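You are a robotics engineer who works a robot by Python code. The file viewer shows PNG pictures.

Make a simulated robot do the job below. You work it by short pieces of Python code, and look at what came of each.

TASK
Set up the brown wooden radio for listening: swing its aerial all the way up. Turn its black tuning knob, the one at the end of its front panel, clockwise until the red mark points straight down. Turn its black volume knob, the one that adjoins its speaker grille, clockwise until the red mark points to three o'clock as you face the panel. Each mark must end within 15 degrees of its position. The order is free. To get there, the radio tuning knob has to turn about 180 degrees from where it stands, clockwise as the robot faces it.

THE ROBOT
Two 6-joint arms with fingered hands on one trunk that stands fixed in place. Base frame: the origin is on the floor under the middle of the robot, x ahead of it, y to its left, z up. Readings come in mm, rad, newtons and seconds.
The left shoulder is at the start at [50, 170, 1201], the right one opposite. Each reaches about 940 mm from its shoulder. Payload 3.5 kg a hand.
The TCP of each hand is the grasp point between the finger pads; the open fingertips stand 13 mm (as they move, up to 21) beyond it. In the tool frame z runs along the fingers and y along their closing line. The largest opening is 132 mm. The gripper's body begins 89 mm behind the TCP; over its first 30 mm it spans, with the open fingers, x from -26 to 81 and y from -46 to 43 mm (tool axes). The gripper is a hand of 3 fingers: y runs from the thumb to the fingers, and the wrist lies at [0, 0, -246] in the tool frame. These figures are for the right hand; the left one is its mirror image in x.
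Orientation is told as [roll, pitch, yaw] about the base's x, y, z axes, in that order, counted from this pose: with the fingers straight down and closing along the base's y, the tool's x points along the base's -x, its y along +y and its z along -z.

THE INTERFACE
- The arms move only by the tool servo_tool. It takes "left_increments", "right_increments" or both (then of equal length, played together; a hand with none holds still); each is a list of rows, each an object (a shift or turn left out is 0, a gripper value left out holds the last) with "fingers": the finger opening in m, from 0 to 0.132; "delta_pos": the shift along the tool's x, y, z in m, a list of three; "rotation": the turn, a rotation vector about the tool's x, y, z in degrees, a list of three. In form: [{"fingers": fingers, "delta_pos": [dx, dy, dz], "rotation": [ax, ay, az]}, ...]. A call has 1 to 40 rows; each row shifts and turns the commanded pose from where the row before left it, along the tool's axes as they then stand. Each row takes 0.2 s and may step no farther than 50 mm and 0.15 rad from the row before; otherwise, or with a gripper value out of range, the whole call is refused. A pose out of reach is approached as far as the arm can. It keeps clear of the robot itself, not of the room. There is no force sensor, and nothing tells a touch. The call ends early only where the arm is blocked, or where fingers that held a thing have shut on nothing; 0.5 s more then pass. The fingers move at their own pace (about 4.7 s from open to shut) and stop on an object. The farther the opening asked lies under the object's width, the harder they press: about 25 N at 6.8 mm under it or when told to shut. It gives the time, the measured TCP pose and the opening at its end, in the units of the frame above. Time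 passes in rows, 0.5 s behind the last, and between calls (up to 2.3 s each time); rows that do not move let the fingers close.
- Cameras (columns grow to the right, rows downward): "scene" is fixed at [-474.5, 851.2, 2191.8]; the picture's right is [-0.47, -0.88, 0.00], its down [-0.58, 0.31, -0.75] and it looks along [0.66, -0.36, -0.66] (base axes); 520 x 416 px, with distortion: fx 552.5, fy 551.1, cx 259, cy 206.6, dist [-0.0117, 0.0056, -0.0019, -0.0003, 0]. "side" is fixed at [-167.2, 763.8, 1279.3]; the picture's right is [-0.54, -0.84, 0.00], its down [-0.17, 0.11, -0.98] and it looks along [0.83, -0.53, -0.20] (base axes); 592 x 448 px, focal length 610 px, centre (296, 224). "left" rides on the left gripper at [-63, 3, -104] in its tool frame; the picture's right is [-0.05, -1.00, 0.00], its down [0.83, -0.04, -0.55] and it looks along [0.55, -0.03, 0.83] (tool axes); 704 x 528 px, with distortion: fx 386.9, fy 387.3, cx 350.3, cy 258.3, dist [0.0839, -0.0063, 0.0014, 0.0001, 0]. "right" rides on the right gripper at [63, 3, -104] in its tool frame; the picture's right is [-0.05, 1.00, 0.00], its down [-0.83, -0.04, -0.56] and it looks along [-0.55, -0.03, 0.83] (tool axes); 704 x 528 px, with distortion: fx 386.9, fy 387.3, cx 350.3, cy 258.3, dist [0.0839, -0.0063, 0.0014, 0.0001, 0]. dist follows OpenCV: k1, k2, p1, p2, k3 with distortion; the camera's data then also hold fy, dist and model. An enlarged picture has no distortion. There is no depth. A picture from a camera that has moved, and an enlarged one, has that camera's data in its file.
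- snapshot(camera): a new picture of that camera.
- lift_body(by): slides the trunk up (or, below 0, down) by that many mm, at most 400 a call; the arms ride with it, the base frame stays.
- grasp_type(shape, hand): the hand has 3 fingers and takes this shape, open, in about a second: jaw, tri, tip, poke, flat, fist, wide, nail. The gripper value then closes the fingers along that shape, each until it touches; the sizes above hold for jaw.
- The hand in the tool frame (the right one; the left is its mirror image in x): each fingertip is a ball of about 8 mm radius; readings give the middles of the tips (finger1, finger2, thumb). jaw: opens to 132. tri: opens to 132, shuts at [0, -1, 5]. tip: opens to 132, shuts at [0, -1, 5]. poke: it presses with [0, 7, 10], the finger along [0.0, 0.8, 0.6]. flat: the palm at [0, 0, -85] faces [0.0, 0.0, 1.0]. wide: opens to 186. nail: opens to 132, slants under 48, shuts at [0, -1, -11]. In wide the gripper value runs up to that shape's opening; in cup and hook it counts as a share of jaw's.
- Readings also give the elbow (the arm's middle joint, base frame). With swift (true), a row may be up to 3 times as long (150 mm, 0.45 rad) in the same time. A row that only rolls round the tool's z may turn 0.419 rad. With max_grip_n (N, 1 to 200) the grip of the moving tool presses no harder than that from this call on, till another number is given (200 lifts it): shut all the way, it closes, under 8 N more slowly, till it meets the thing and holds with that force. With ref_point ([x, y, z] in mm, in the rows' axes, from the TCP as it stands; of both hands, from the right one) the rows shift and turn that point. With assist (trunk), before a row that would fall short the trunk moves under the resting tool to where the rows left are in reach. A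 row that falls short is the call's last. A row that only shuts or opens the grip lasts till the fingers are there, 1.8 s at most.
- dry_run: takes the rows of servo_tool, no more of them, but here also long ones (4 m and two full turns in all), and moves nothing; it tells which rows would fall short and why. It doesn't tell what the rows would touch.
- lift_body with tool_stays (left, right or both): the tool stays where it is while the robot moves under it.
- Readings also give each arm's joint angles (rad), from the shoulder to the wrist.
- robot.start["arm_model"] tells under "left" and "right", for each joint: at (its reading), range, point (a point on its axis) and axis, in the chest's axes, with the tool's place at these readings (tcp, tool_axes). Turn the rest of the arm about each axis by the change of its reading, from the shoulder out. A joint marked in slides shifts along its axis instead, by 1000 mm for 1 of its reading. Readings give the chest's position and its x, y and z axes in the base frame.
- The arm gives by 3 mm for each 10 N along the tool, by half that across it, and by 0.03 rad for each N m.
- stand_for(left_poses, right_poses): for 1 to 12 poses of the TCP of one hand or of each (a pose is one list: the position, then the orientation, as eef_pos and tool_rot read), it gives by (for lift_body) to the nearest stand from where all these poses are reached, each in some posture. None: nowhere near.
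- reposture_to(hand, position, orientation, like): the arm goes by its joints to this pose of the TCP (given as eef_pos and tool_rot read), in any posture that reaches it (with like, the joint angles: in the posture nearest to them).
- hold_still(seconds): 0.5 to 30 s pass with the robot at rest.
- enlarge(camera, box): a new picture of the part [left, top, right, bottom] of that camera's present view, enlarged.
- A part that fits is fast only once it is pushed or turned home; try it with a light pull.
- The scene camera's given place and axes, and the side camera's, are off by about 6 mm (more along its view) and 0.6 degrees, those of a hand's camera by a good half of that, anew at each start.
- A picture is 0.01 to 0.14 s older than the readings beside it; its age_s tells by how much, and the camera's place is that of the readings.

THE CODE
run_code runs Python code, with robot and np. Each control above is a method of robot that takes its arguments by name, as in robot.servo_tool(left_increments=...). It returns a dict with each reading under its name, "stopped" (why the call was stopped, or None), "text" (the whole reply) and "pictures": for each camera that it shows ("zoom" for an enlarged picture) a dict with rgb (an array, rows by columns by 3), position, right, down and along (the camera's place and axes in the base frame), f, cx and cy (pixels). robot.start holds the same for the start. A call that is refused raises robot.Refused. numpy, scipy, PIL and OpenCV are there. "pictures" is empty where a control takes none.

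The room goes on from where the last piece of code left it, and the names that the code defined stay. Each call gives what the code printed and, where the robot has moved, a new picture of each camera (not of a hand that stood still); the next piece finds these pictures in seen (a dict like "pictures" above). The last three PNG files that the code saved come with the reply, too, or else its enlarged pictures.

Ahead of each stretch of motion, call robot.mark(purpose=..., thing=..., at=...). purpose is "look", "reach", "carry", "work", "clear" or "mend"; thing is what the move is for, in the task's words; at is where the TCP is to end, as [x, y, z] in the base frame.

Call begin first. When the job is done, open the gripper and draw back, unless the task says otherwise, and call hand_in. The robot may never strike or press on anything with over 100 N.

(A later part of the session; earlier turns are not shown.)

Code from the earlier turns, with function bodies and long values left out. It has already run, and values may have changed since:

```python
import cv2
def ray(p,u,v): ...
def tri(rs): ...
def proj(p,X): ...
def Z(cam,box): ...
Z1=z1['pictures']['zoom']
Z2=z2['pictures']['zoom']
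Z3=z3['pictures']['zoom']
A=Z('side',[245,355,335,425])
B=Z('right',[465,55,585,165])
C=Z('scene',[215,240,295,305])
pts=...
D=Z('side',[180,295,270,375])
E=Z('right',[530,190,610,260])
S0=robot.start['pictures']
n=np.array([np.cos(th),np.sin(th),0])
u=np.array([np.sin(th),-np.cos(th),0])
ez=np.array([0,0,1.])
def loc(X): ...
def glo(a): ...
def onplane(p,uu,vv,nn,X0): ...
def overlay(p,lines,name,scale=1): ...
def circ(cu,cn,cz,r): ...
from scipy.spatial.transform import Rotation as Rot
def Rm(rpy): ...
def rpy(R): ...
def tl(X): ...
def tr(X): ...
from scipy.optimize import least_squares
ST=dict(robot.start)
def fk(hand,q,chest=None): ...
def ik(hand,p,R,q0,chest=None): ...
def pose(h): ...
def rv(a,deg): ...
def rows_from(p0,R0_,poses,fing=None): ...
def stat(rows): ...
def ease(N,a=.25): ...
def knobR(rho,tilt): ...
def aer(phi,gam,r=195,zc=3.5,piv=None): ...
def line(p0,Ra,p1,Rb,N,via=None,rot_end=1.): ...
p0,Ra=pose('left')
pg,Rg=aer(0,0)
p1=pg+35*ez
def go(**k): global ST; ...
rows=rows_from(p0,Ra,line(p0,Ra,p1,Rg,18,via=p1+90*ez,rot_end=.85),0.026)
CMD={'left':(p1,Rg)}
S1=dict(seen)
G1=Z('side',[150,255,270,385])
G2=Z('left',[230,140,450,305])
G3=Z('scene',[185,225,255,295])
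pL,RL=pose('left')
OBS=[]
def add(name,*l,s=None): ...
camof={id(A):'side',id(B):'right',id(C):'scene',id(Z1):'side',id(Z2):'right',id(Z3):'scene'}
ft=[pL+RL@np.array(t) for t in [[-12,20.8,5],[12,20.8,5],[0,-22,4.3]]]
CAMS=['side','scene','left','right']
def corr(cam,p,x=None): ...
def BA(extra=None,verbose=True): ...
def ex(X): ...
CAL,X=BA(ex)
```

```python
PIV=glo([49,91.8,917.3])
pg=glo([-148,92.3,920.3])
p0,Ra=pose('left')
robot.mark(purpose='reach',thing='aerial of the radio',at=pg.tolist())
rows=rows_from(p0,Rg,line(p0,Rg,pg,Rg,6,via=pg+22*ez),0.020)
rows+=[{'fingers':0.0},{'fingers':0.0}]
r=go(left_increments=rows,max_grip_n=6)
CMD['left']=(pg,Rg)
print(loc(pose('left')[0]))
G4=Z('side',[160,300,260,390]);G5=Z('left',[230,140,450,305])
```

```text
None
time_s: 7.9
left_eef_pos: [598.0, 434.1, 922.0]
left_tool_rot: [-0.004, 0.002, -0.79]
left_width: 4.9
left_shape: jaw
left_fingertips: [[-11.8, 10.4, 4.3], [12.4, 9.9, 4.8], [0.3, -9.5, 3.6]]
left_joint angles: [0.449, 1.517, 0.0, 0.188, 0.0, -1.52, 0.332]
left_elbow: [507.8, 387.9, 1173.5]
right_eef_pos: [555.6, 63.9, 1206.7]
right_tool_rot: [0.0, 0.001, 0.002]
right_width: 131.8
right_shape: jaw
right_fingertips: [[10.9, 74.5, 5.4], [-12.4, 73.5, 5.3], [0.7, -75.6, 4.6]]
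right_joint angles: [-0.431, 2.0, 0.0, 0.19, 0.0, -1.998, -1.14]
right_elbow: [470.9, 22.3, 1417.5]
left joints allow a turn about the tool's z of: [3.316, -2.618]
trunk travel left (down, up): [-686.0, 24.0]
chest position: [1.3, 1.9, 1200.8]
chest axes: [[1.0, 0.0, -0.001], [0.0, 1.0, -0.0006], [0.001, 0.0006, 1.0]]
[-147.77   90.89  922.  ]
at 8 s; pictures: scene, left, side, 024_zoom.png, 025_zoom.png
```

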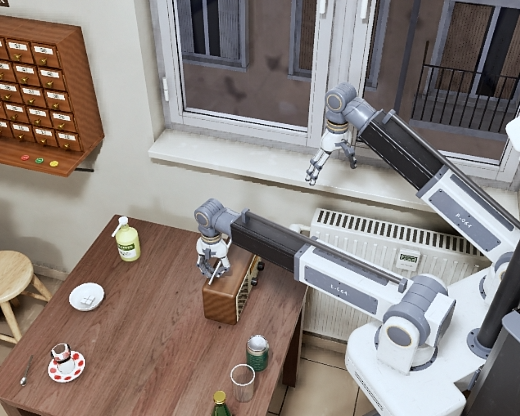

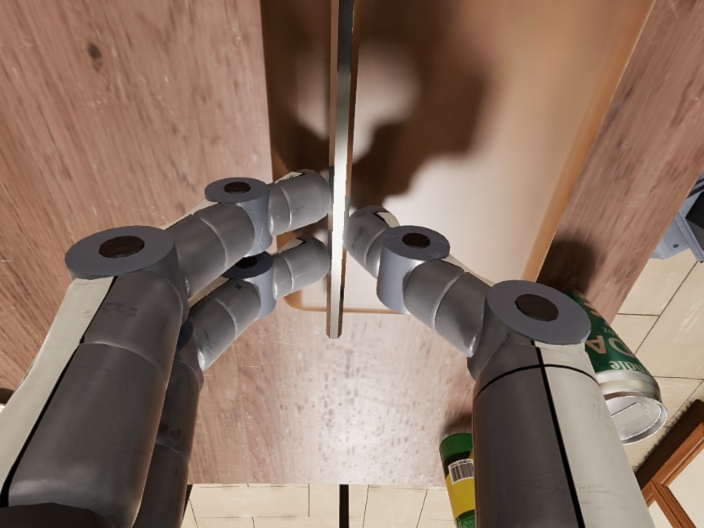

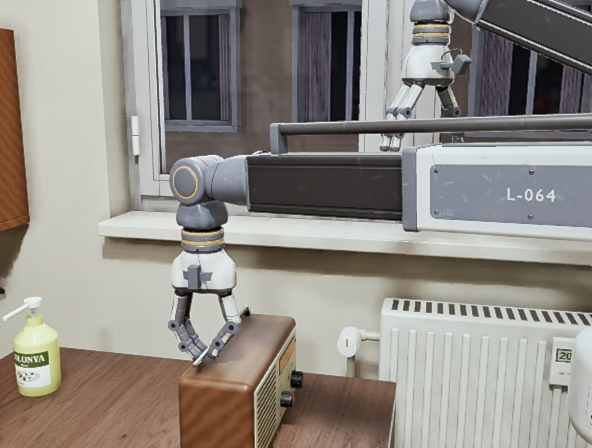

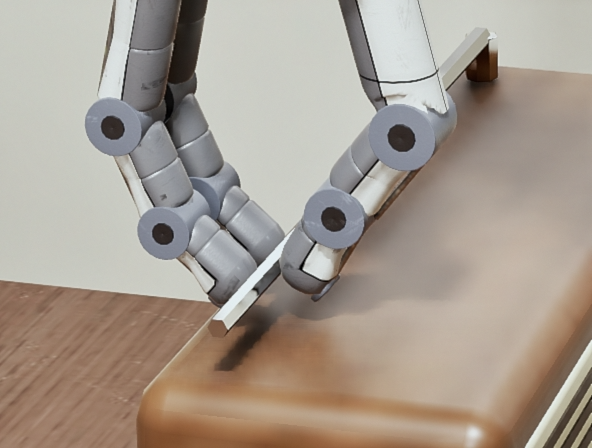

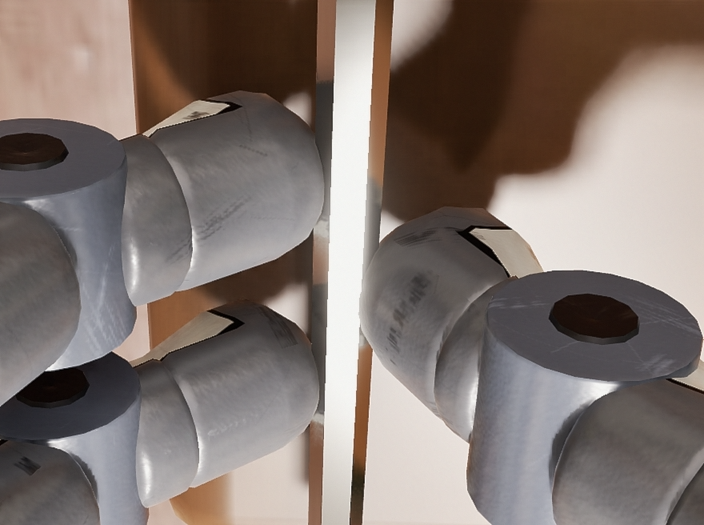

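```python
def knobR(rho,tilt,wt=0):
    R=np.c_[ez,np.cross(n,ez),n]
    return rv(u,-wt)@rv(n,rho)@R@rv([0,1,0],-tilt)
print(knobR(0,0,10)[:,2])
KT=glo([24.7,-8.5,804.2]);KV=glo([-47.5,-8.5,804.2])
for dz in (0,20):
 for tilt,wt in ((14,0),(9,5),(10,2)):
  for K in (KT,KV):
    q=np.array([-.5,.9,0,.2,0,.5,1.]);o=[]
    for rho in (-51,-28,-6,17,39):
        R=knobR(rho,tilt,wt);p=K-5*R[:,2]
        q=ik('right',p,R,q,np.array(ST['chest position'])+dz*ez);o.append(q[4:])
    print(dz,tilt,wt,q[:4],*o)
```

```text
[ 0.7   0.69 -0.17]
0 14 0 [-0.44  0.96  0.    0.19] [0.04 0.49 0.63] [-0.23  0.41  1.26] [-0.57  0.42  1.94] [-0.84  0.5   2.55] [-0.94  0.62  3.01]
0 14 0 [-0.58  0.94  0.    0.17] [0.34 0.52 0.39] [0.14 0.42 0.96] [-0.21  0.38  1.64] [-0.55  0.44  2.33] [-0.72  0.55  2.84]
0 9 5 [-0.46  0.96  0.    0.18] [-0.19  0.45  0.82] [-0.38  0.41  1.39] [-0.6   0.42  1.97] [-0.78  0.48  2.51] [-0.86  0.55  2.95]
0 9 5 [-0.61  0.94  0.    0.17] [0.15 0.46 0.54] [-0.02  0.4   1.08] [-0.25  0.38  1.67] [-0.47  0.42  2.27] [-0.6   0.49  2.75]
0 10 2 [-0.46  0.95  0.    0.19] [-0.13  0.51  0.77] [-0.32  0.46  1.34] [-0.55  0.46  1.91] [-0.73  0.52  2.46] [-0.82  0.6   2.91]
0 10 2 [-0.6   0.93  0.    0.17] [0.18 0.52 0.53] [0.01 0.45 1.06] [-0.22  0.43  1.64] [-0.45  0.47  2.24] [-0.58  0.54  2.72]
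20 14 0 [-0.44  0.93  0.    0.2 ] [0.04 0.52 0.64] [-0.22  0.44  1.25] [-0.54  0.44  1.91] [-0.8   0.52  2.51] [-0.91  0.63  2.97]
20 14 0 [-0.58  0.91  0.    0.19] [0.33 0.55 0.41] [0.13 0.44 0.97] [-0.2   0.41  1.63] [-0.52  0.46  2.3 ] [-0.69  0.57  2.81]
20 9 5 [-0.46  0.93  0.    0.19] [-0.18  0.48  0.81] [-0.36  0.44  1.37] [-0.57  0.45  1.93] [-0.74  0.5   2.47] [-0.83  0.57  2.92]
20 9 5 [-0.61  0.92  0.    0.18] [0.14 0.49 0.55] [-0.01  0.43  1.08] [-0.23  0.41  1.65] [-0.45  0.44  2.24] [-0.57  0.51  2.72]
20 10 2 [-0.46  0.92  0.    0.2 ] [-0.12  0.53  0.77] [-0.31  0.49  1.32] [-0.52  0.49  1.88] [-0.7   0.54  2.43] [-0.8   0.62  2.88]
20 10 2 [-0.6   0.9   0.    0.19] [0.17 0.54 0.54] [0.01 0.48 1.06] [-0.21  0.46  1.63] [-0.42  0.49  2.21] [-0.56  0.56  2.7 ]
at 8 s; pictures: none, as the robot has not moved
```

```python
from scipy.interpolate import PchipInterpolator as PC
gam=PC([0,14,30,45,60,75,88,130],[0,0,13,35,57,72,77,77.01])
def aerp(phi):
    g=float(gam(phi));return aer(phi,g,r=197,zc=4.3-1.0*min(g/55,1))
TI,WT=9,5
Rk=knobR(-53,TI,WT);pk=KT-5*Rk[:,2];ppre=pk-45*n+8*ez
p0,Ra=pose('right')
qa=ik('right',p0,Ra,ST['right_joint angles']);qb=ik('right',ppre,Rk,[-.5,.9,0,.2,0,.5,1.]);print(qa,qb)
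N=26;es=ease(N,.25);RP=[];QS=[]
for s in es:
    q=qa+(qb-qa)*s
    t=np.clip((s-.86)/.14,0,1);q[4]=qa[4]+(qb[4]-qa[4])*t*t
    QS.append(q);RP.append(fk('right',q)[:2])
phis=45*ease(N,.3);LP=[aerp(f) for f in phis]
rr=rows_from(p0,Ra,RP,0.044);lr=rows_from(*aerp(0),LP)
print(stat(rr),stat(lr))
ql=np.array(ST['left_joint angles'])
def skel(h,q):
    p,R,J=fk(h,q);return np.r_[np.linspace(J[1],J[5],40),np.linspace(J[5],p,20)]
for i in range(N):
    ql=ik('left',*LP[i],ql);a=skel('left',ql);b=skel('right',QS[i])
    print(i,loc(RP[i][0]),round(np.linalg.norm(a[:,None]-b[None],axis=2).min()),ql[3].round(3))
print(robot.dry_run(left_increments=lr,right_increments=rr)['text'])
ex_=[(pk,Rk)]+[(KT-5*knobR(a,TI,WT)[:,2],knobR(a,TI,WT)) for a in np.linspace(-53,37,13)[1:]]
print(robot.dry_run(right_increments=rows_from(p0,Ra,RP+ex_,0.044))['text'])
```

```text
[-0.43  2.    0.    0.19  0.   -2.   -1.14] [-0.55  0.9   0.    0.13 -0.21  0.5   0.79]
(26, np.float64(33.8), np.float64(0.11)) (26, np.float64(7.6), np.float64(0.069))
0 [  86.28 -196.5  1203.13] 314 0.189
1 [  88.35 -187.36 1192.67] 312 0.19
2 [  91.46 -173.11 1176.1 ] 307 0.192
3 [  95.15 -155.06 1154.63] 300 0.194
4 [  98.91 -134.84 1129.81] 291 0.196
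5 [ 102.28 -114.14 1103.36] 280 0.2
6 [ 104.94  -94.49 1077.03] 269 0.204
7 [ 106.79  -76.62 1051.69] 257 0.208
8 [ 107.84  -60.6  1027.4 ] 247 0.212
9 [ 108.11  -46.47 1004.21] 237 0.216
10 [107.61 -34.31 982.17] 227 0.217
11 [106.36 -24.16 961.33] 221 0.216
12 [104.4  -16.06 941.73] 219 0.214
13 [101.75 -10.04 923.39] 222 0.211
14 [ 98.45  -6.15 906.35] 230 0.208
15 [ 94.51  -4.4  890.64] 240 0.205
16 [ 89.99  -4.81 876.26] 250 0.203
17 [ 84.91  -7.38 863.23] 257 0.199
18 [ 79.31 -12.13 851.56] 263 0.193
19 [ 73.25 -19.03 841.24] 269 0.188
20 [ 66.85 -27.77 832.53] 274 0.182
21 [ 58.64 -37.02 825.65] 279 0.177
22 [ 47.86 -45.44 820.44] 282 0.174
23 [ 36.36 -52.25 816.56] 285 0.171
24 [ 27.44 -56.77 814.01] 287 0.169
25 [ 24.08 -58.38 813.1 ] 288 0.169
right hand would fall short: row 23, 24, 25, 26 (row 23: the arm would meet the robot's body; short by 16.0 mm and 0.052 rad; the last pose is in reach with the trunk moved by -100.0 mm; with assist the robot looks for a place from which the rows are in reach)
left fingertips at the last pose, as now bent (base frame): [[654.0, 391.0, 1050.0], [642.0, 403.0, 1067.0], [631.0, 390.0, 1051.0]]
right fingertips at the last pose, as now bent (base frame): [[646.0, 189.0, 881.0], [656.0, 172.0, 867.0], [581.0, 237.0, 755.0]]
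right hand would fall short: row 23, 24, 25, 26, 39 (row 23: the arm would meet the robot's body; short by 16.0 mm and 0.052 rad; the last pose is in reach with the trunk moved by -50.0 mm; with assist the robot looks for a place from which the rows are in reach)
right fingertips at the last pose, as now bent (base frame): [[694.0, 192.0, 772.0], [680.0, 199.0, 753.0], [609.0, 285.0, 852.0]]
at 8 s; pictures: scene, side
```

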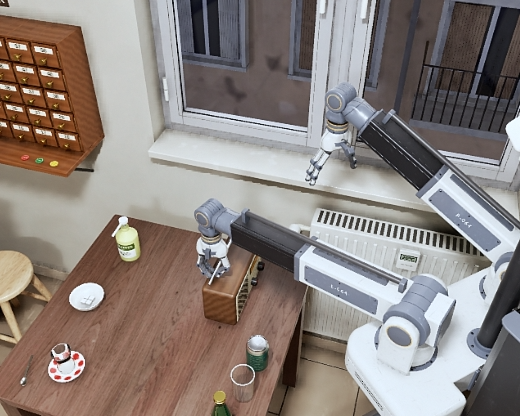

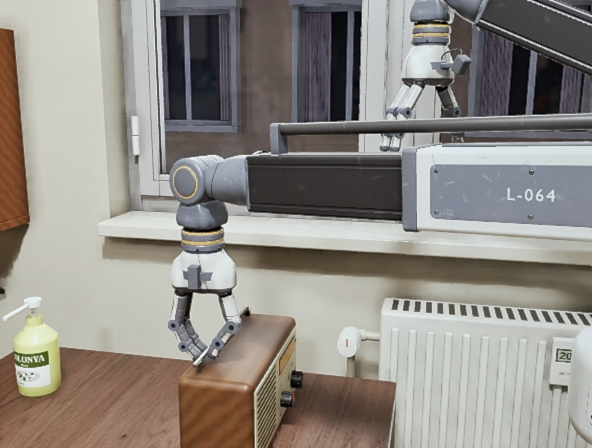

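```python
for dz in (-400,-330):
  ch=np.array(ST['chest position'])+dz*ez
  for K in (KT,KV):
    q=np.array([-.5,1.7,0,.05,.3,-.5,.5]);R=knobR(-52,TI,WT)
    print('pre',ik('right',K-5*R[:,2]-35*n+5*ez,R,q,ch))
    for rho in (-52,-28,-6,17,38):
        R=knobR(rho,TI,WT);p=K-5*R[:,2]
        q=ik('right',p,R,q,ch);print(dz,rho,q)
Rk=knobR(-52,TI,WT);pk=KT-5*Rk[:,2]
pm=pk-60*n+(400+110)*ez
p0,Ra=pose('right')
qb=ik('right',pm,Rk,[-.5,1.9,0,.05,.2,-.6,.5]);print(qb)
RP=line(p0,Ra,pm,Rk,N);q=qa;ql=np.array(ST['left_joint angles'])
for i in range(N):
    q=ik('right',*RP[i],q);ql=ik('left',*LP[i],ql);a=skel('left',ql);b=skel('right',q)
    if i%3==1:print(i,q,round(np.linalg.norm(a[:,None]-b[None],axis=2).min()))
for f in (60,75,90,105,120):
    ql=ik('left',*aerp(f),ql);a=skel('left',ql);print(f,round(np.linalg.norm(a[:,None]-b[None],axis=2).min()))
rr=rows_from(p0,Ra,RP,0.044);print(stat(rr))
more=[aerp(f) for f in np.linspace(45,110,14)[1:]]
print(robot.dry_run(left_increments=rows_from(*aerp(0),LP+more),right_increments=rr+[{'fingers':.044}]*13)['text'])
```

```text
pre [-0.56  1.69  0.    0.03  0.31 -0.32  0.34]
-400 -52 [-0.57  1.67  0.    0.06  0.27 -0.29  0.37]
-400 -28 [-0.55  1.69  0.    0.07  0.42 -0.38  0.64]
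-400 -6 [-0.52  1.7   0.    0.07  0.57 -0.44  0.88]
-400 17 [-0.49  1.7   0.    0.07  0.75 -0.49  1.11]
-400 38 [-0.46  1.68  0.    0.08  0.91 -0.52  1.32]
pre [-0.72  1.69  0.    0.02 -0.21 -0.31  0.86]
-400 -52 [-0.73  1.67  0.    0.05 -0.24 -0.29  0.89]
-400 -28 [-0.7   1.7   0.    0.06  0.02 -0.35  1.05]
-400 -6 [-0.67  1.7   0.    0.06  0.24 -0.39  1.21]
-400 17 [-0.64  1.7   0.    0.06  0.48 -0.41  1.39]
-400 38 [-0.61  1.69  0.    0.06  0.69 -0.42  1.55]
pre [-0.56  1.53  0.    0.03  0.58 -0.17  0.06]
-330 -52 [-0.57  1.53  0.    0.06  0.52 -0.16  0.12]
-330 -28 [-0.55  1.55  0.    0.06  0.64 -0.25  0.41]
-330 -6 [-0.52  1.56  0.    0.07  0.8  -0.33  0.64]
-330 17 [-0.49  1.55  0.    0.07  0.97 -0.4   0.86]
-330 38 [-0.46  1.54  0.    0.07  1.14 -0.45  1.06]
pre [-0.72  1.53  0.    0.02 -0.42 -0.16  1.08]
-330 -52 [-0.73  1.53  0.    0.05 -0.47 -0.15  1.13]
-330 -28 [-0.7   1.55  0.    0.05  0.03 -0.2   1.04]
-330 -6 [-0.67  1.56  0.    0.05  0.38 -0.25  1.07]
-330 17 [-0.64  1.55  0.    0.06  0.7  -0.29  1.15]
-330 38 [-0.61  1.54  0.    0.06  0.97 -0.32  1.25]
[-0.55  1.93  0.    0.03  0.21 -0.55  0.45]
1 [-0.42  2.    0.    0.19  0.03 -1.98 -1.11] 312
4 [-0.39  2.02  0.    0.18  0.17 -1.91 -0.96] 290
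7 [-0.35  2.04  0.    0.16  0.32 -1.77 -0.77] 256
10 [-0.32  2.04  0.    0.13  0.44 -1.6  -0.6 ] 217
13 [-0.32  2.03  0.    0.1   0.52 -1.4  -0.42] 170
16 [-0.36  2.02  0.    0.07  0.54 -1.16 -0.24] 125
19 [-0.42  1.98  0.    0.05  0.49 -0.89 -0.01] 96
22 [-0.51  1.95  0.    0.03  0.33 -0.64  0.28] 104
25 [-0.55  1.93  0.    0.03  0.21 -0.55  0.45] 114
60 167
75 195
90 206
105 207
120 210
(26, np.float64(8.3), np.float64(0.093))
left hand would fall short: row 20, 21 (row 20: the arm would meet the other arm; short by 4.0 mm and 0.035 rad; another posture of the arm reaches the last pose; with assist the robot looks for a place from which the rows are in reach)
right hand would fall short: row 21 (row 21: the arm would meet the other arm; short by 5.0 mm and 0.052 rad; another posture of the arm reaches the last pose; with assist the robot looks for a place from which the rows are in reach)
left fingertips at the last pose, as now bent (base frame): [[791.0, 245.0, 1086.0], [797.0, 240.0, 1109.0], [777.0, 252.0, 1104.0]]
right fingertips at the last pose, as now bent (base frame): [[636.0, 177.0, 1382.0], [646.0, 160.0, 1368.0], [569.0, 226.0, 1258.0]]
at 8 s; pictures: scene, side
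```

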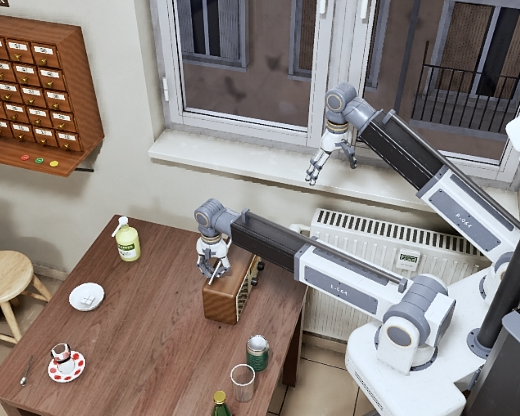

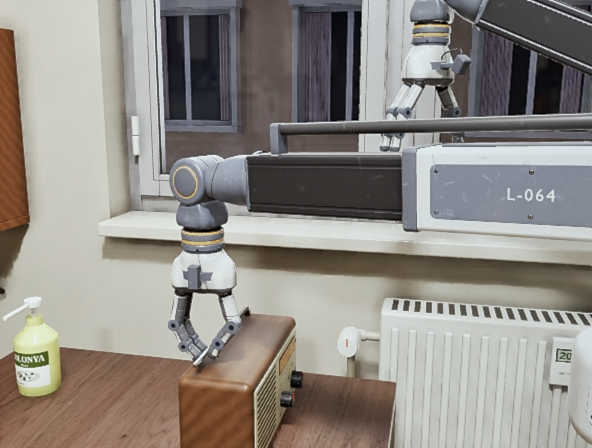

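```python
pm=pk-55*n+50*u+600*ez
qb=ik('right',pm,Rk,[-.5,1.9,0,.05,.2,-.6,.5]);print(qb)
N=22
QS=[qa+(qb-qa)*s for s in np.r_[ease(19),1,1,1]];RP=[fk('right',q)[:2] for q in QS]
phis=45*ease(N,.3);LP=[aerp(f) for f in phis]
ql=np.array(ST['left_joint angles'])
for i in range(N):
    ql=ik('left',*LP[i],ql);a=skel('left',ql);b=skel('right',QS[i])
    if i%2==1:print(i,loc(RP[i][0]),round(np.linalg.norm(a[:,None]-b[None],axis=2).min()))
rr=rows_from(p0,Ra,RP,0.044);lr=rows_from(*aerp(0),LP);print(stat(rr),stat(lr))
print(robot.dry_run(left_increments=rows_from(*aerp(0),LP+more),right_increments=rr+[{'fingers':.044}]*13)['text'])
REF=Z('side',[165,300,315,448]);REFS=Z('scene',[190,270,260,330])
```

```text
[-0.44  2.09  0.    0.08  0.32 -0.73  0.36]
1 [  85.58 -190.25 1207.34] 310
3 [  85.09 -166.19 1212.56] 291
5 [  83.58 -138.43 1225.58] 264
7 [  81.41 -113.43 1245.62] 234
9 [  78.98  -92.59 1272.  ] 203
11 [  76.69  -77.08 1303.8 ] 175
13 [  74.93  -67.89 1339.9 ] 164
15 [  74.06  -65.7  1377.24] 176
17 [  74.05  -67.87 1401.75] 196
19 [  74.08  -68.38 1405.11] 203
21 [  74.08  -68.38 1405.11] 205
(22, np.float64(19.3), np.float64(0.139)) (22, np.float64(9.0), np.float64(0.081))
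every row is in reach
left fingertips at the last pose, as now bent (base frame): [[791.0, 245.0, 1086.0], [797.0, 240.0, 1109.0], [777.0, 252.0, 1104.0]]
right fingertips at the last pose, as now bent (base frame): [[674.0, 145.0, 1472.0], [683.0, 128.0, 1458.0], [606.0, 194.0, 1348.0]]
at 8 s; pictures: scene, side, 033_zoom.png, 034_zoom.png
```

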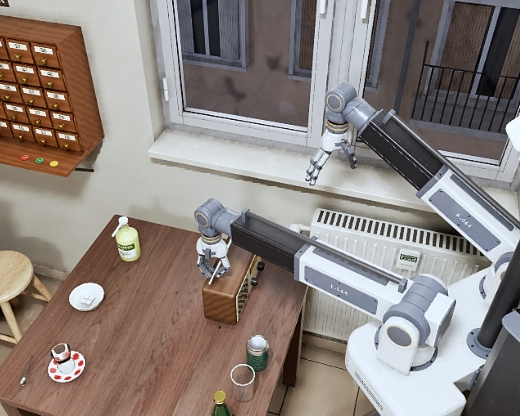

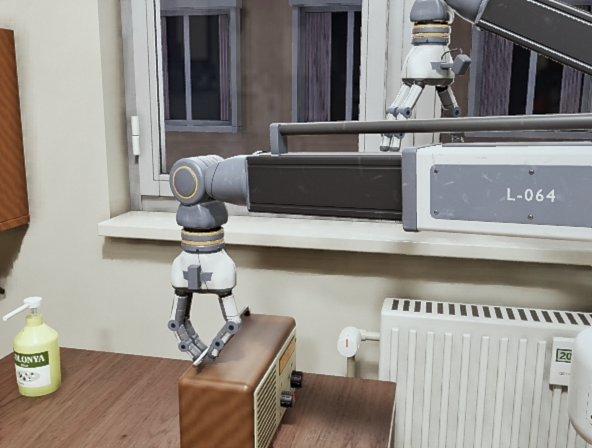

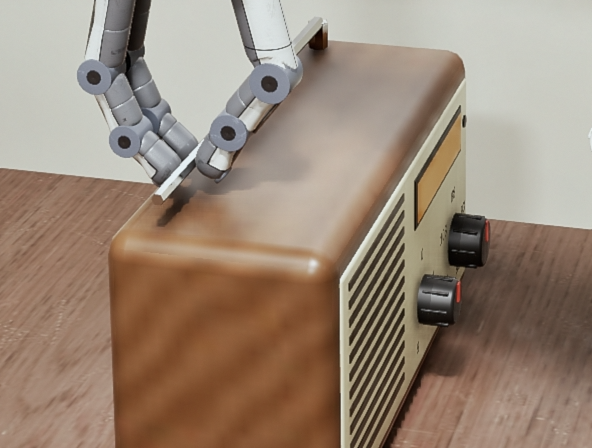

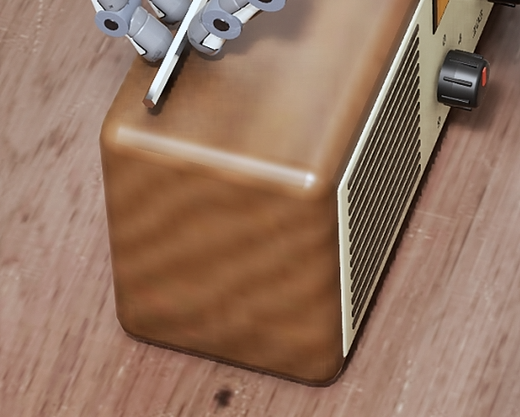

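```python
robot.mark(purpose='work',thing='aerial of the radio',at=aerp(90)[0].tolist())
lr=rows_from(*aerp(0),[aerp(f) for f in 12*ease(6,.35)])
r=go(left_increments=lr)
print(loc(pose('left')[0]),loc(aerp(12)[0]))
G4=Z('side',[165,300,315,448]);G5=Z('left',[230,140,450,305])
```

```text
None
time_s: 9.9
left_eef_pos: [601.7, 430.7, 961.3]
left_tool_rot: [0.002, 0.208, -0.789]
left_width: 5.1
left_shape: jaw
left_fingertips: [[-11.8, 10.4, 4.3], [12.4, 9.9, 4.8], [0.3, -9.5, 3.6]]
left_joint angles: [0.365, 1.574, 0.0, 0.208, -0.19, -1.656, 0.408]
left_elbow: [539.2, 357.3, 1202.4]
right_eef_pos: [555.5, 63.8, 1206.8]
right_tool_rot: [0.0, 0.001, 0.002]
right_width: 131.8
right_shape: jaw
right_fingertips: [[10.9, 74.5, 5.4], [-12.4, 73.5, 5.3], [0.7, -75.6, 4.6]]
right_joint angles: [-0.431, 2.0, 0.0, 0.19, 0.0, -1.998, -1.14]
right_elbow: [470.9, 22.3, 1417.5]
left joints allow a turn about the tool's z of: [3.316, -2.443]
trunk travel left (down, up): [-686.0, 24.0]
chest position: [1.2, 1.8, 1200.8]
chest axes: [[1.0, 0.0, -0.0009], [0.0, 1.0, -0.0006], [0.0009, 0.0006, 1.0]]
[-142.75   91.13  961.3 ] [-142.8    91.8   962.46]
at 10 s; pictures: scene, left, side, 037_zoom.png, 038_zoom.png
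```

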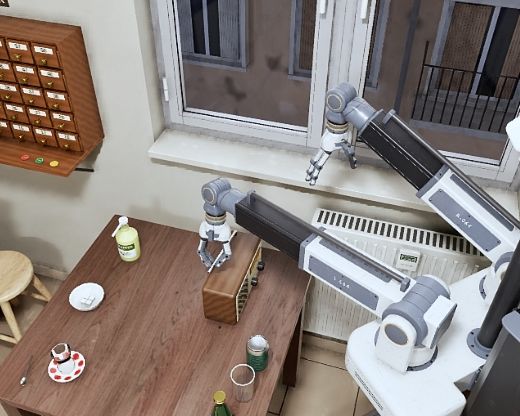

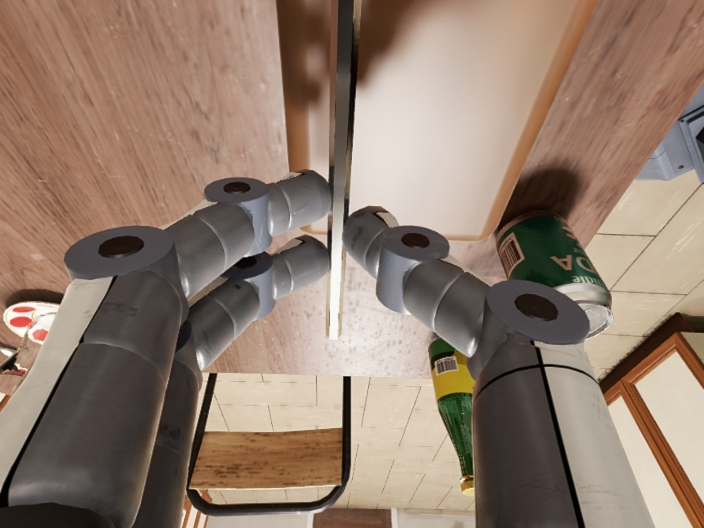

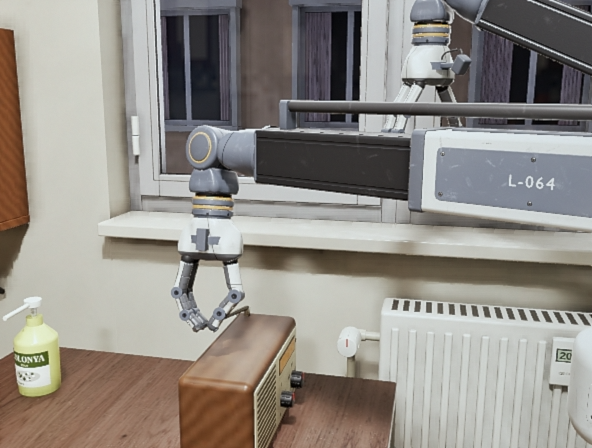

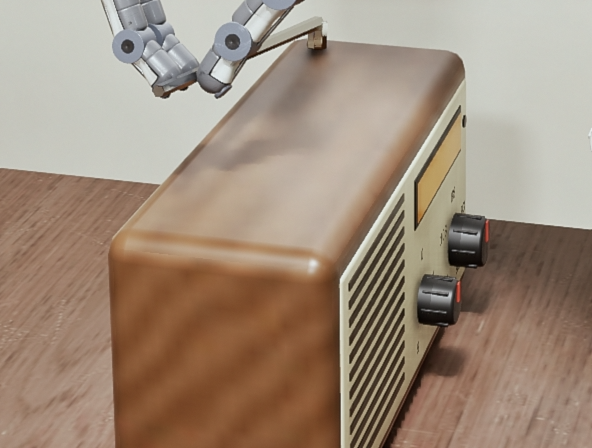

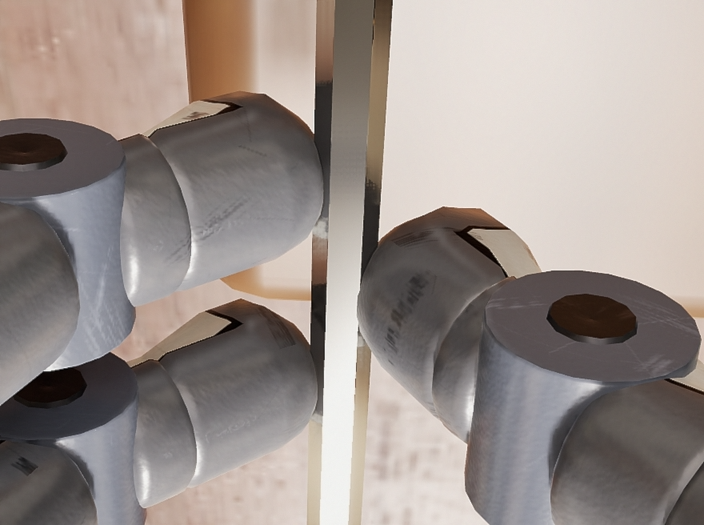

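```python
N=24
QS=[qa+(qb-qa)*s for s in np.r_[ease(19),np.ones(N-19)]];RP=[fk('right',q)[:2] for q in QS]
phis=12+43*ease(N,.4);LP=[aerp(f) for f in phis]
ql=np.array(ST['left_joint angles']);ds=[]
for i in range(N):
    ql=ik('left',*LP[i],ql);a=skel('left',ql);b=skel('right',QS[i]);ds.append(round(np.linalg.norm(a[:,None]-b[None],axis=2).min()))
print(ds)
rr=rows_from(p0,Ra,RP,0.044);lr=rows_from(*aerp(12),LP);print(stat(rr),stat(lr))
t=robot.dry_run(left_increments=lr,right_increments=rr)['text'];print(t)
if min(ds)>135 and t.startswith('every'):
    r=go(left_increments=lr,right_increments=rr)
    print(loc(pose('left')[0]),loc(aerp(55)[0]))
    G4=Z('side',[165,300,315,448]);G5=Z('left',[230,140,450,305]);G6=Z('side',[190,170,320,320])
```

```text
[278, 274, 266, 255, 242, 226, 209, 190, 171, 153, 140, 132, 131, 139, 155, 175, 194, 210, 220, 226, 231, 234, 236, 237]
(24, np.float64(19.3), np.float64(0.139)) (24, np.float64(8.6), np.float64(0.083))
every row is in reach
left fingertips at the last pose, as now bent (base frame): [[672.0, 371.0, 1071.0], [663.0, 381.0, 1090.0], [649.0, 375.0, 1072.0]]
right fingertips at the last pose, as now bent (base frame): [[674.0, 145.0, 1472.0], [683.0, 128.0, 1458.0], [606.0, 194.0, 1348.0]]
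at 10 s; pictures: scene, side
```

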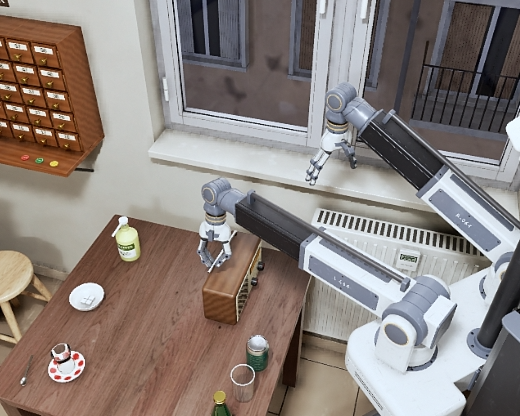

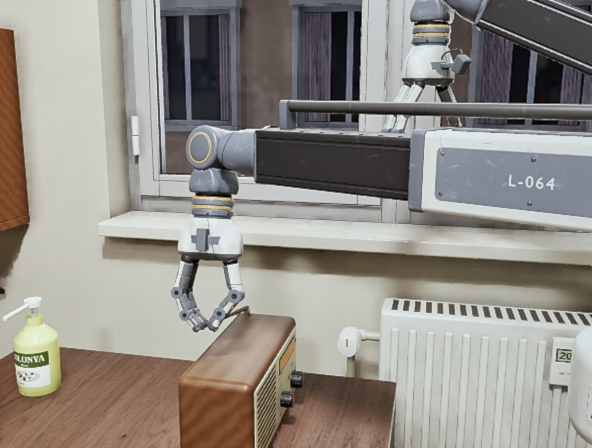

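```python
N=27
QS=[qa+(qb-qa)*s for s in np.r_[ease(18,.2),np.ones(N-18)]];RP=[fk('right',q)[:2] for q in QS]
v=np.minimum(1,((np.arange(N)+1)/16)**1.3)*np.minimum(1,(N-np.arange(N)-.5)/4);phis=12+43*np.cumsum(v)/v.sum();LP=[aerp(f) for f in phis]
ql=np.array(ST['left_joint angles']);ds=[]
for i in range(N):
    ql=ik('left',*LP[i],ql);a=skel('left',ql);b=skel('right',QS[i]);ds.append(round(np.linalg.norm(a[:,None]-b[None],axis=2).min()))
print(ds)
rr=rows_from(p0,Ra,RP,0.044);lr=rows_from(*aerp(12),LP);print(stat(rr),stat(lr))
t=robot.dry_run(left_increments=lr,right_increments=rr)['text'];print(t)
if min(ds)>150 and t.startswith('every'):
    r=go(left_increments=lr,right_increments=rr)
    print(loc(pose('left')[0]),loc(aerp(55)[0]))
    G4=Z('side',[165,300,315,448]);G5=Z('left',[230,140,450,305]);G6=Z('side',[190,170,320,320])
```

```text
[278, 274, 268, 260, 252, 243, 235, 226, 217, 208, 201, 194, 190, 189, 191, 196, 200, 200, 199, 200, 205, 211, 219, 226, 232, 236, 237]
(27, np.float64(19.8), np.float64(0.141)) (27, np.float64(8.9), np.float64(0.086))
every row is in reach
left fingertips at the last pose, as now bent (base frame): [[672.0, 371.0, 1071.0], [662.0, 381.0, 1090.0], [649.0, 375.0, 1072.0]]
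right fingertips at the last pose, as now bent (base frame): [[674.0, 145.0, 1472.0], [684.0, 128.0, 1458.0], [607.0, 194.0, 1348.0]]
None
time_s: 16.4
left_eef_pos: [658.0, 370.2, 1078.1]
left_tool_rot: [0.87, 0.962, -0.797]
left_width: 5.1
left_shape: jaw
left_fingertips: [[-12.3, 8.9, 5.2], [11.9, 9.1, 4.7], [0.0, -10.3, 2.5]]
left_joint angles: [-0.044, 1.517, 0.0, 0.145, -1.197, -1.414, 0.487]
left_elbow: [515.0, 149.5, 1173.6]
right_eef_pos: [640.4, 162.5, 1406.1]
right_tool_rot: [1.342, 0.635, -1.059]
right_width: 42.4
right_shape: jaw
right_fingertips: [[12.0, 30.0, 5.6], [-12.2, 29.9, 5.3], [-0.8, -30.9, 4.3]]
right_joint angles: [-0.438, 2.093, 0.0, 0.086, 0.316, -0.733, 0.372]
right_elbow: [368.0, -19.5, 1405.0]
left joints allow a turn about the tool's z of: [3.491, -2.443]
right joints allow a turn about the tool's z of: [2.618, -3.316]
trunk travel left (down, up): [-686.0, 24.0]
chest position: [0.5, -0.7, 1201.3]
chest axes: [[1.0, 0.0, -0.0006], [0.0, 1.0, -0.0001], [0.0006, 0.0001, 1.0]]
[ -60.14   88.59 1078.1 ] [ -62.22   89.2  1079.91]
at 16 s; pictures: scene, right, left, side, 044_zoom.png, 045_zoom.png, 046_zoom.png
```

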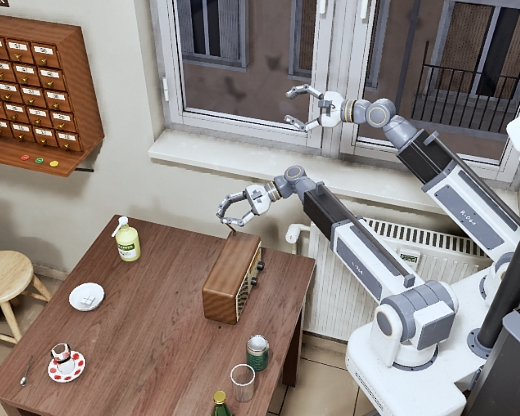

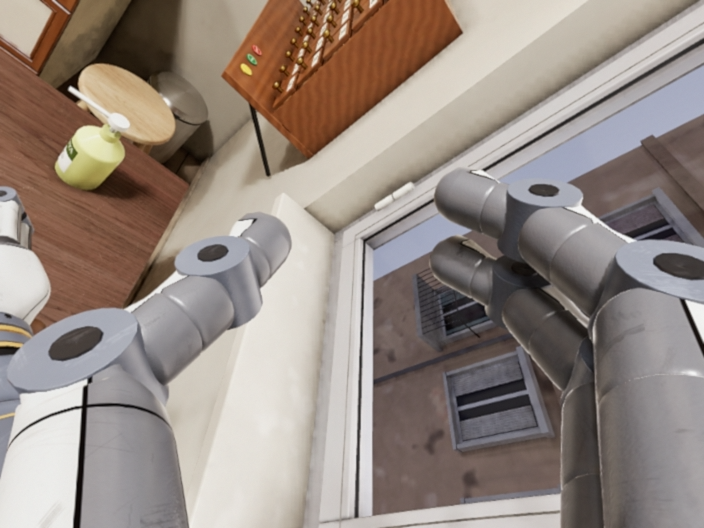

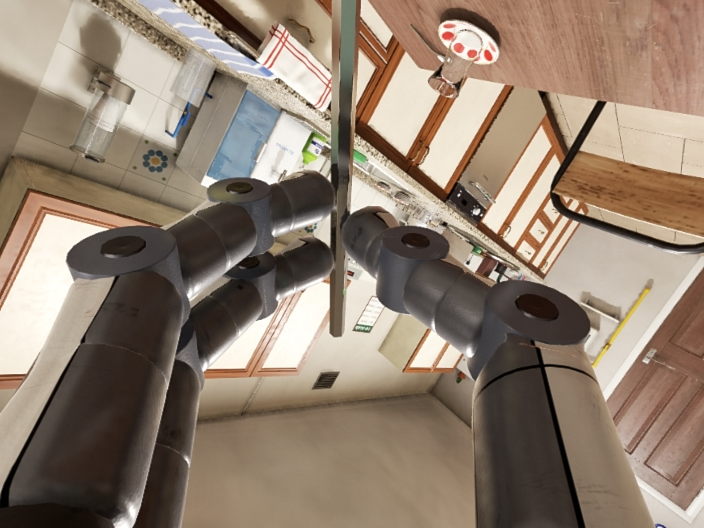

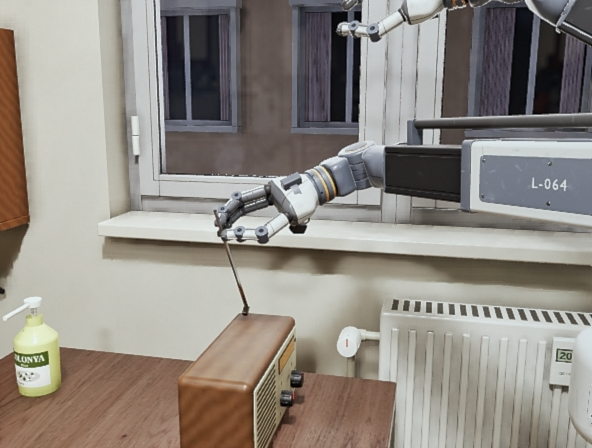

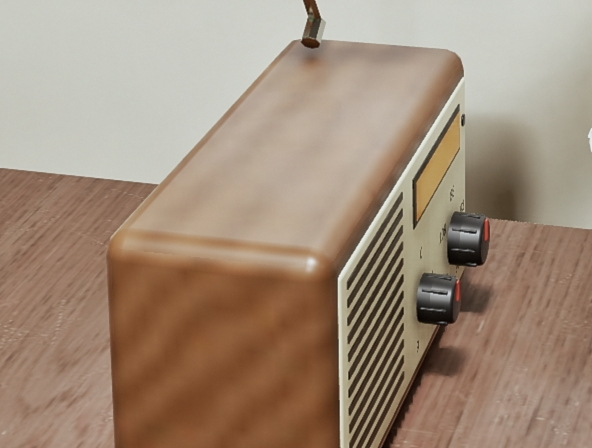

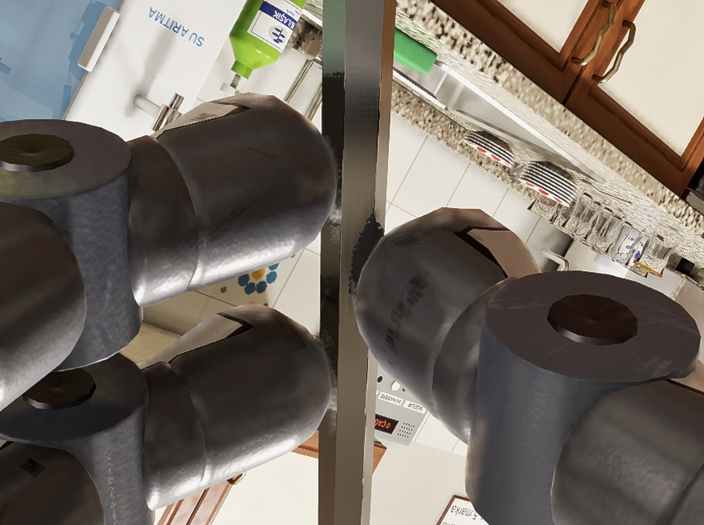

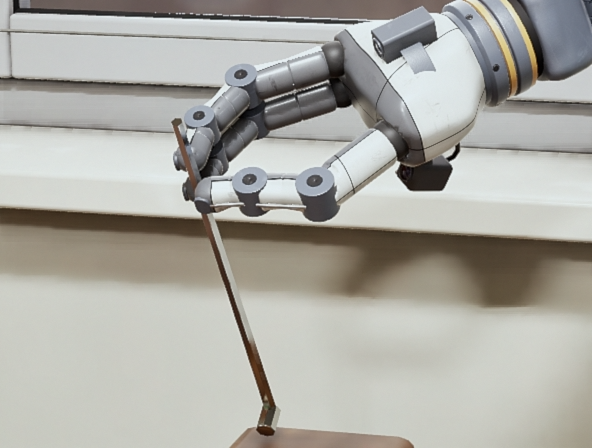

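```python
def shift(a,b,x,y,w=22):
    ga=cv2.cvtColor(a['rgb'],cv2.COLOR_RGB2GRAY).astype(np.float32);gb=cv2.cvtColor(b['rgb'],cv2.COLOR_RGB2GRAY).astype(np.float32)
    T=ga[y-w:y+w,x-w:x+w];x0,y0=max(x-w-25,0),max(y-w-25,0)
    m=cv2.matchTemplate(gb[y0:y+w+25,x0:x+w+25],T,cv2.TM_CCOEFF_NORMED);j,i=np.unravel_index(m.argmax(),m.shape)
    def sp(l,c,r):return .5*(l-r)/(l-2*c+r)
    try:dx=sp(*m[j,i-1:i+2]);dy=sp(*m[j-1:j+2,i])
    except Exception:dx=dy=0
    return np.array([x0+i+dx-(x-w),y0+j+dy-(y-w),m.max()])
def radio_moved():
    a=Z('side',[165,300,315,448]);b=Z('scene',[190,270,260,330])
    for nm,x,y in [('tun',470,240),('vol',438,300),('dial',420,222),('panelTL',342,280),('backL',115,245),('topR',455,60)]:
        s=shift(REF,a,x,y);print(nm,s[:2]*.55,round(s[2],2),end=' | ')
    print()
    for nm,x,y in [('vol',462,80),('panelTL',340,190),('botF',338,368),('botB',125,328),('knot',226,392)]:
        s=shift(REFS,b,x,y);print(nm,s[:2]*.45,round(s[2],2),end=' | ')
    print();return a,b
_=radio_moved()
```

```text
tun [-0.06 -0.75] 0.77 | vol [-0.37 -0.82] 0.94 | dial [-0.61 -1.03] 0.96 | panelTL [-1.11 -0.64] 0.99 | backL [-0.91  0.04] 0.96 | topR [-0.67 -0.55] 0.98 | 
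vol [-0.26 -0.61] 0.96 | panelTL [-0.85 -0.35] 0.97 | botF [-0.1  -0.45] 0.98 | botB [-0.05  0.  ] 1.0 | knot [ 0. -0.] 1.0 |
at 16 s; pictures: 048_zoom.png, 049_zoom.png
```

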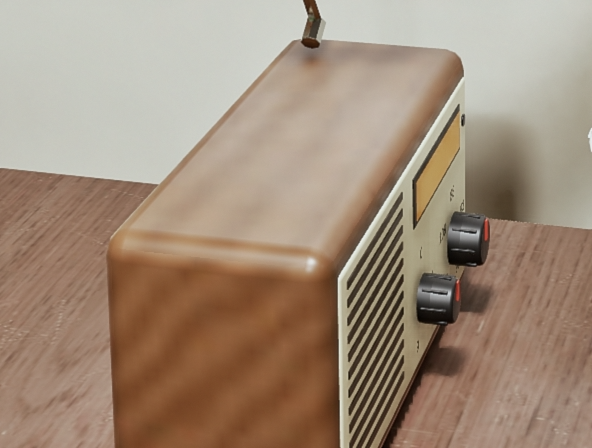

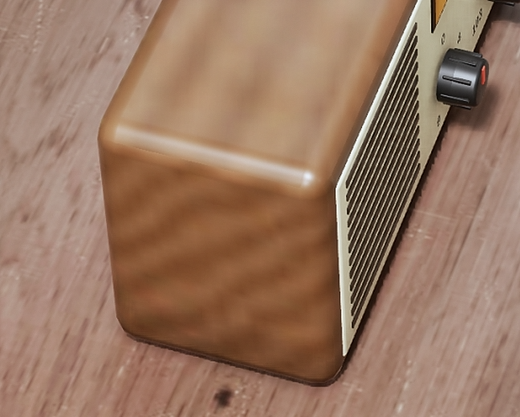

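```python
g55=float(gam(55));print(g55)
gam2=PC([55,75,90,110,130],[g55,g55+4,g55+9,g55+18,g55+28])
def aer2(phi):
    g=float(gam2(phi));p,R=aer(phi,g,r=197,zc=4.3-g55/55)
    t=np.clip((phi-55)/8,0,1)
    return p-n*(2.3*t+0.04*(g-g55)),R
robot.mark(purpose='work',thing='aerial of the radio',at=aer2(90)[0].tolist())
lr=rows_from(*aer2(55),[aer2(f) for f in 55+20*ease(9,.35)]);PHI=75
r=go(left_increments=lr)
print(loc(pose('left')[0]),loc(aer2(PHI)[0]))
_=radio_moved();G5=Z('left',[230,140,450,305])
```

```text
50.283283283283275
None
time_s: 18.6
left_eef_pos: [698.3, 323.8, 1106.6]
left_tool_rot: [0.94, 1.308, -0.796]
left_width: 3.3
left_shape: jaw
left_fingertips: [[-11.7, 8.6, 3.9], [11.4, 7.3, 4.1], [0.2, -11.1, 3.8]]
left_joint angles: [-0.141, 1.48, 0.0, 0.192, -1.421, -1.517, 0.298]
left_elbow: [555.0, 97.6, 1155.5]
right_eef_pos: [640.4, 162.7, 1406.2]
right_tool_rot: [1.342, 0.635, -1.059]
right_width: 42.4
right_shape: jaw
right_fingertips: [[12.0, 30.0, 5.6], [-12.2, 29.9, 5.3], [-0.8, -30.9, 4.3]]
right_joint angles: [-0.438, 2.093, 0.0, 0.086, 0.314, -0.733, 0.372]
right_elbow: [368.0, -19.5, 1405.0]
left joints allow a turn about the tool's z of: [3.316, -2.618]
trunk travel left (down, up): [-686.0, 24.0]
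chest position: [0.7, -0.8, 1201.3]
chest axes: [[1.0, 0.0, -0.0007], [0.0, 1.0, 0.0], [0.0007, 0.0, 1.0]]
[   1.19   84.6  1106.6 ] [  -0.08   86.59 1108.1 ]
tun [ 0.17 -0.13] 0.81 | vol [-0.07 -0.03] 0.99 | dial [-0.03 -0.1 ] 0.99 | panelTL [-0.09 -0.15] 0.99 | backL [-0.03 -0.06] 0.98 | topR [0.04 0.11] 0.91 | 
vol [-0.   -0.03] 0.99 | panelTL [-0.07 -0.18] 0.98 | botF [-0.06 -0.09] 0.99 | botB [-0.02  0.01] 1.0 | knot [0.   0.01] 1.0 |
at 19 s; pictures: scene, left, side, 051_zoom.png, 052_zoom.png, 053_zoom.png
```

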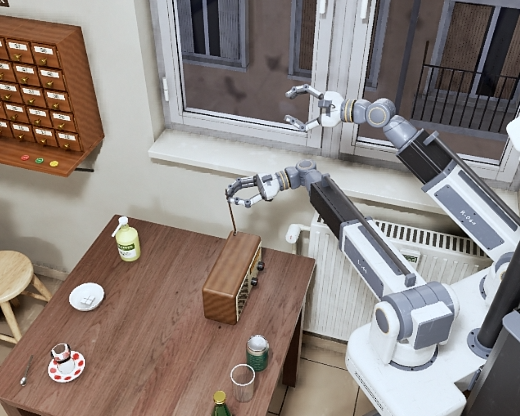

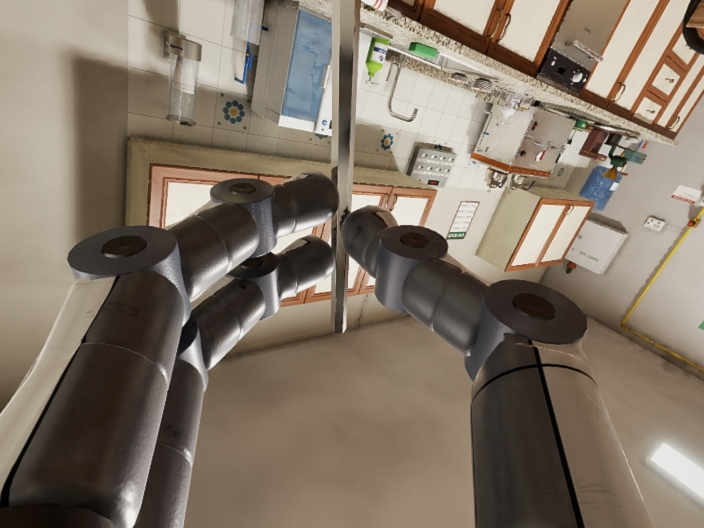

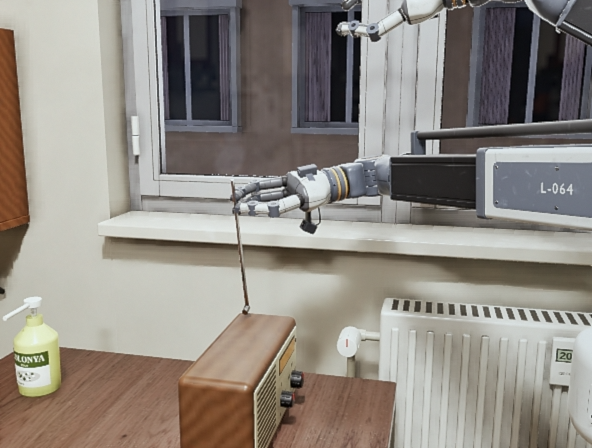

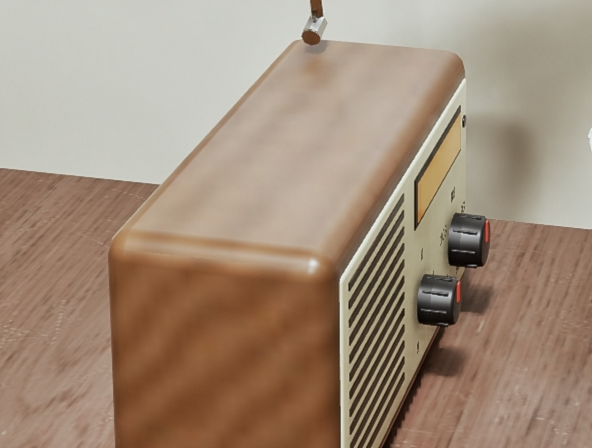

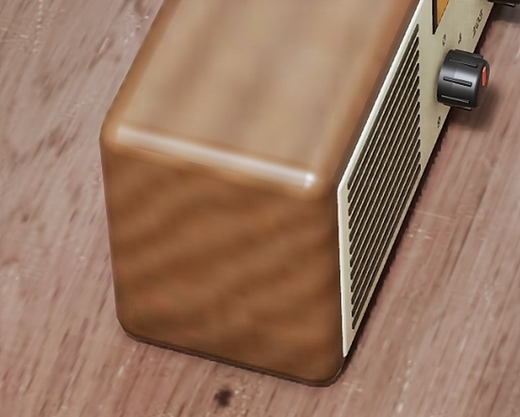

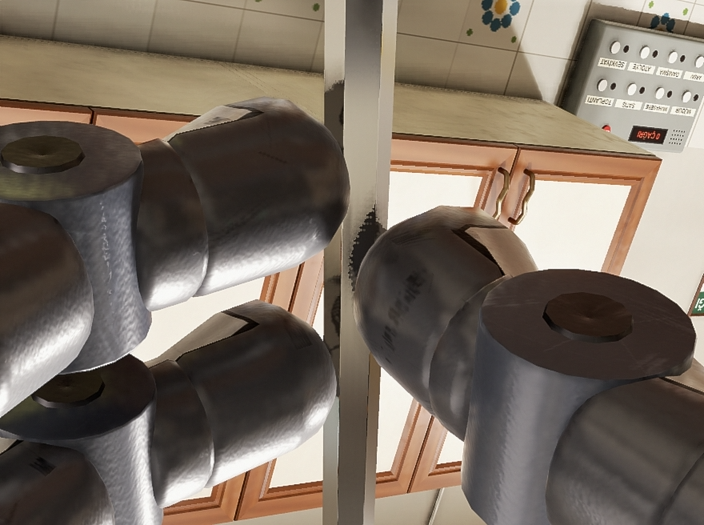

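```python
gam2=PC([55,75,90,110,130],[g55,g55+4,g55+4.01,g55+12,g55+22])
def swing(to,k):
    global PHI
    lr=rows_from(*aer2(PHI),[aer2(f) for f in PHI+(to-PHI)*ease(k,.4)]);PHI=to
    r=go(left_increments=lr)
    print(loc(pose('left')[0]),loc(aer2(PHI)[0]))
    _=radio_moved();G5=Z('left',[230,140,450,305])
swing(84,5)
```

```text
None
time_s: 20.0
left_eef_pos: [720.1, 304.8, 1110.2]
left_tool_rot: [0.927, 1.469, -0.804]
left_width: 2.3
left_shape: jaw
left_fingertips: [[-11.8, 6.5, 3.2], [12.4, 5.9, 3.1], [0.0, -6.9, 2.5]]
left_joint angles: [-0.171, 1.456, 0.0, 0.223, -1.51, -1.571, 0.199]
left_elbow: [580.6, 80.1, 1137.3]
right_eef_pos: [640.5, 162.8, 1406.2]
right_tool_rot: [1.342, 0.635, -1.059]
right_width: 42.4
right_shape: jaw
right_fingertips: [[12.0, 30.0, 5.6], [-12.2, 29.9, 5.3], [-0.8, -30.9, 4.3]]
right_joint angles: [-0.438, 2.093, 0.0, 0.086, 0.314, -0.735, 0.372]
right_elbow: [368.0, -19.1, 1401.8]
left joints allow a turn about the tool's z of: [3.142, -2.793]
trunk travel left (down, up): [-686.0, 24.0]
chest position: [0.7, -0.6, 1201.3]
chest axes: [[1.0, 0.0, -0.0007], [0.0, 1.0, -0.0001], [0.0007, 0.0001, 1.0]]
[  30.02   86.73 1110.2 ] [  30.37   86.59 1113.43]
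tun [-0.35 -1.35] 0.8 | vol [-0.61 -1.35] 0.94 | dial [-1.16 -1.56] 0.95 | panelTL [-1.59 -1.44] 0.99 | backL [-1.47 -0.33] 0.94 | topR [-1.21 -0.77] 0.91 | 
vol [-0.53 -0.97] 0.97 | panelTL [-1.38 -0.95] 0.96 | botF [-0.29 -0.34] 0.97 | botB [-0.08  0.02] 1.0 | knot [ 0.   -0.01] 1.0 |
at 20 s; pictures: scene, left, side, 056_zoom.png, 057_zoom.png, 058_zoom.png
```

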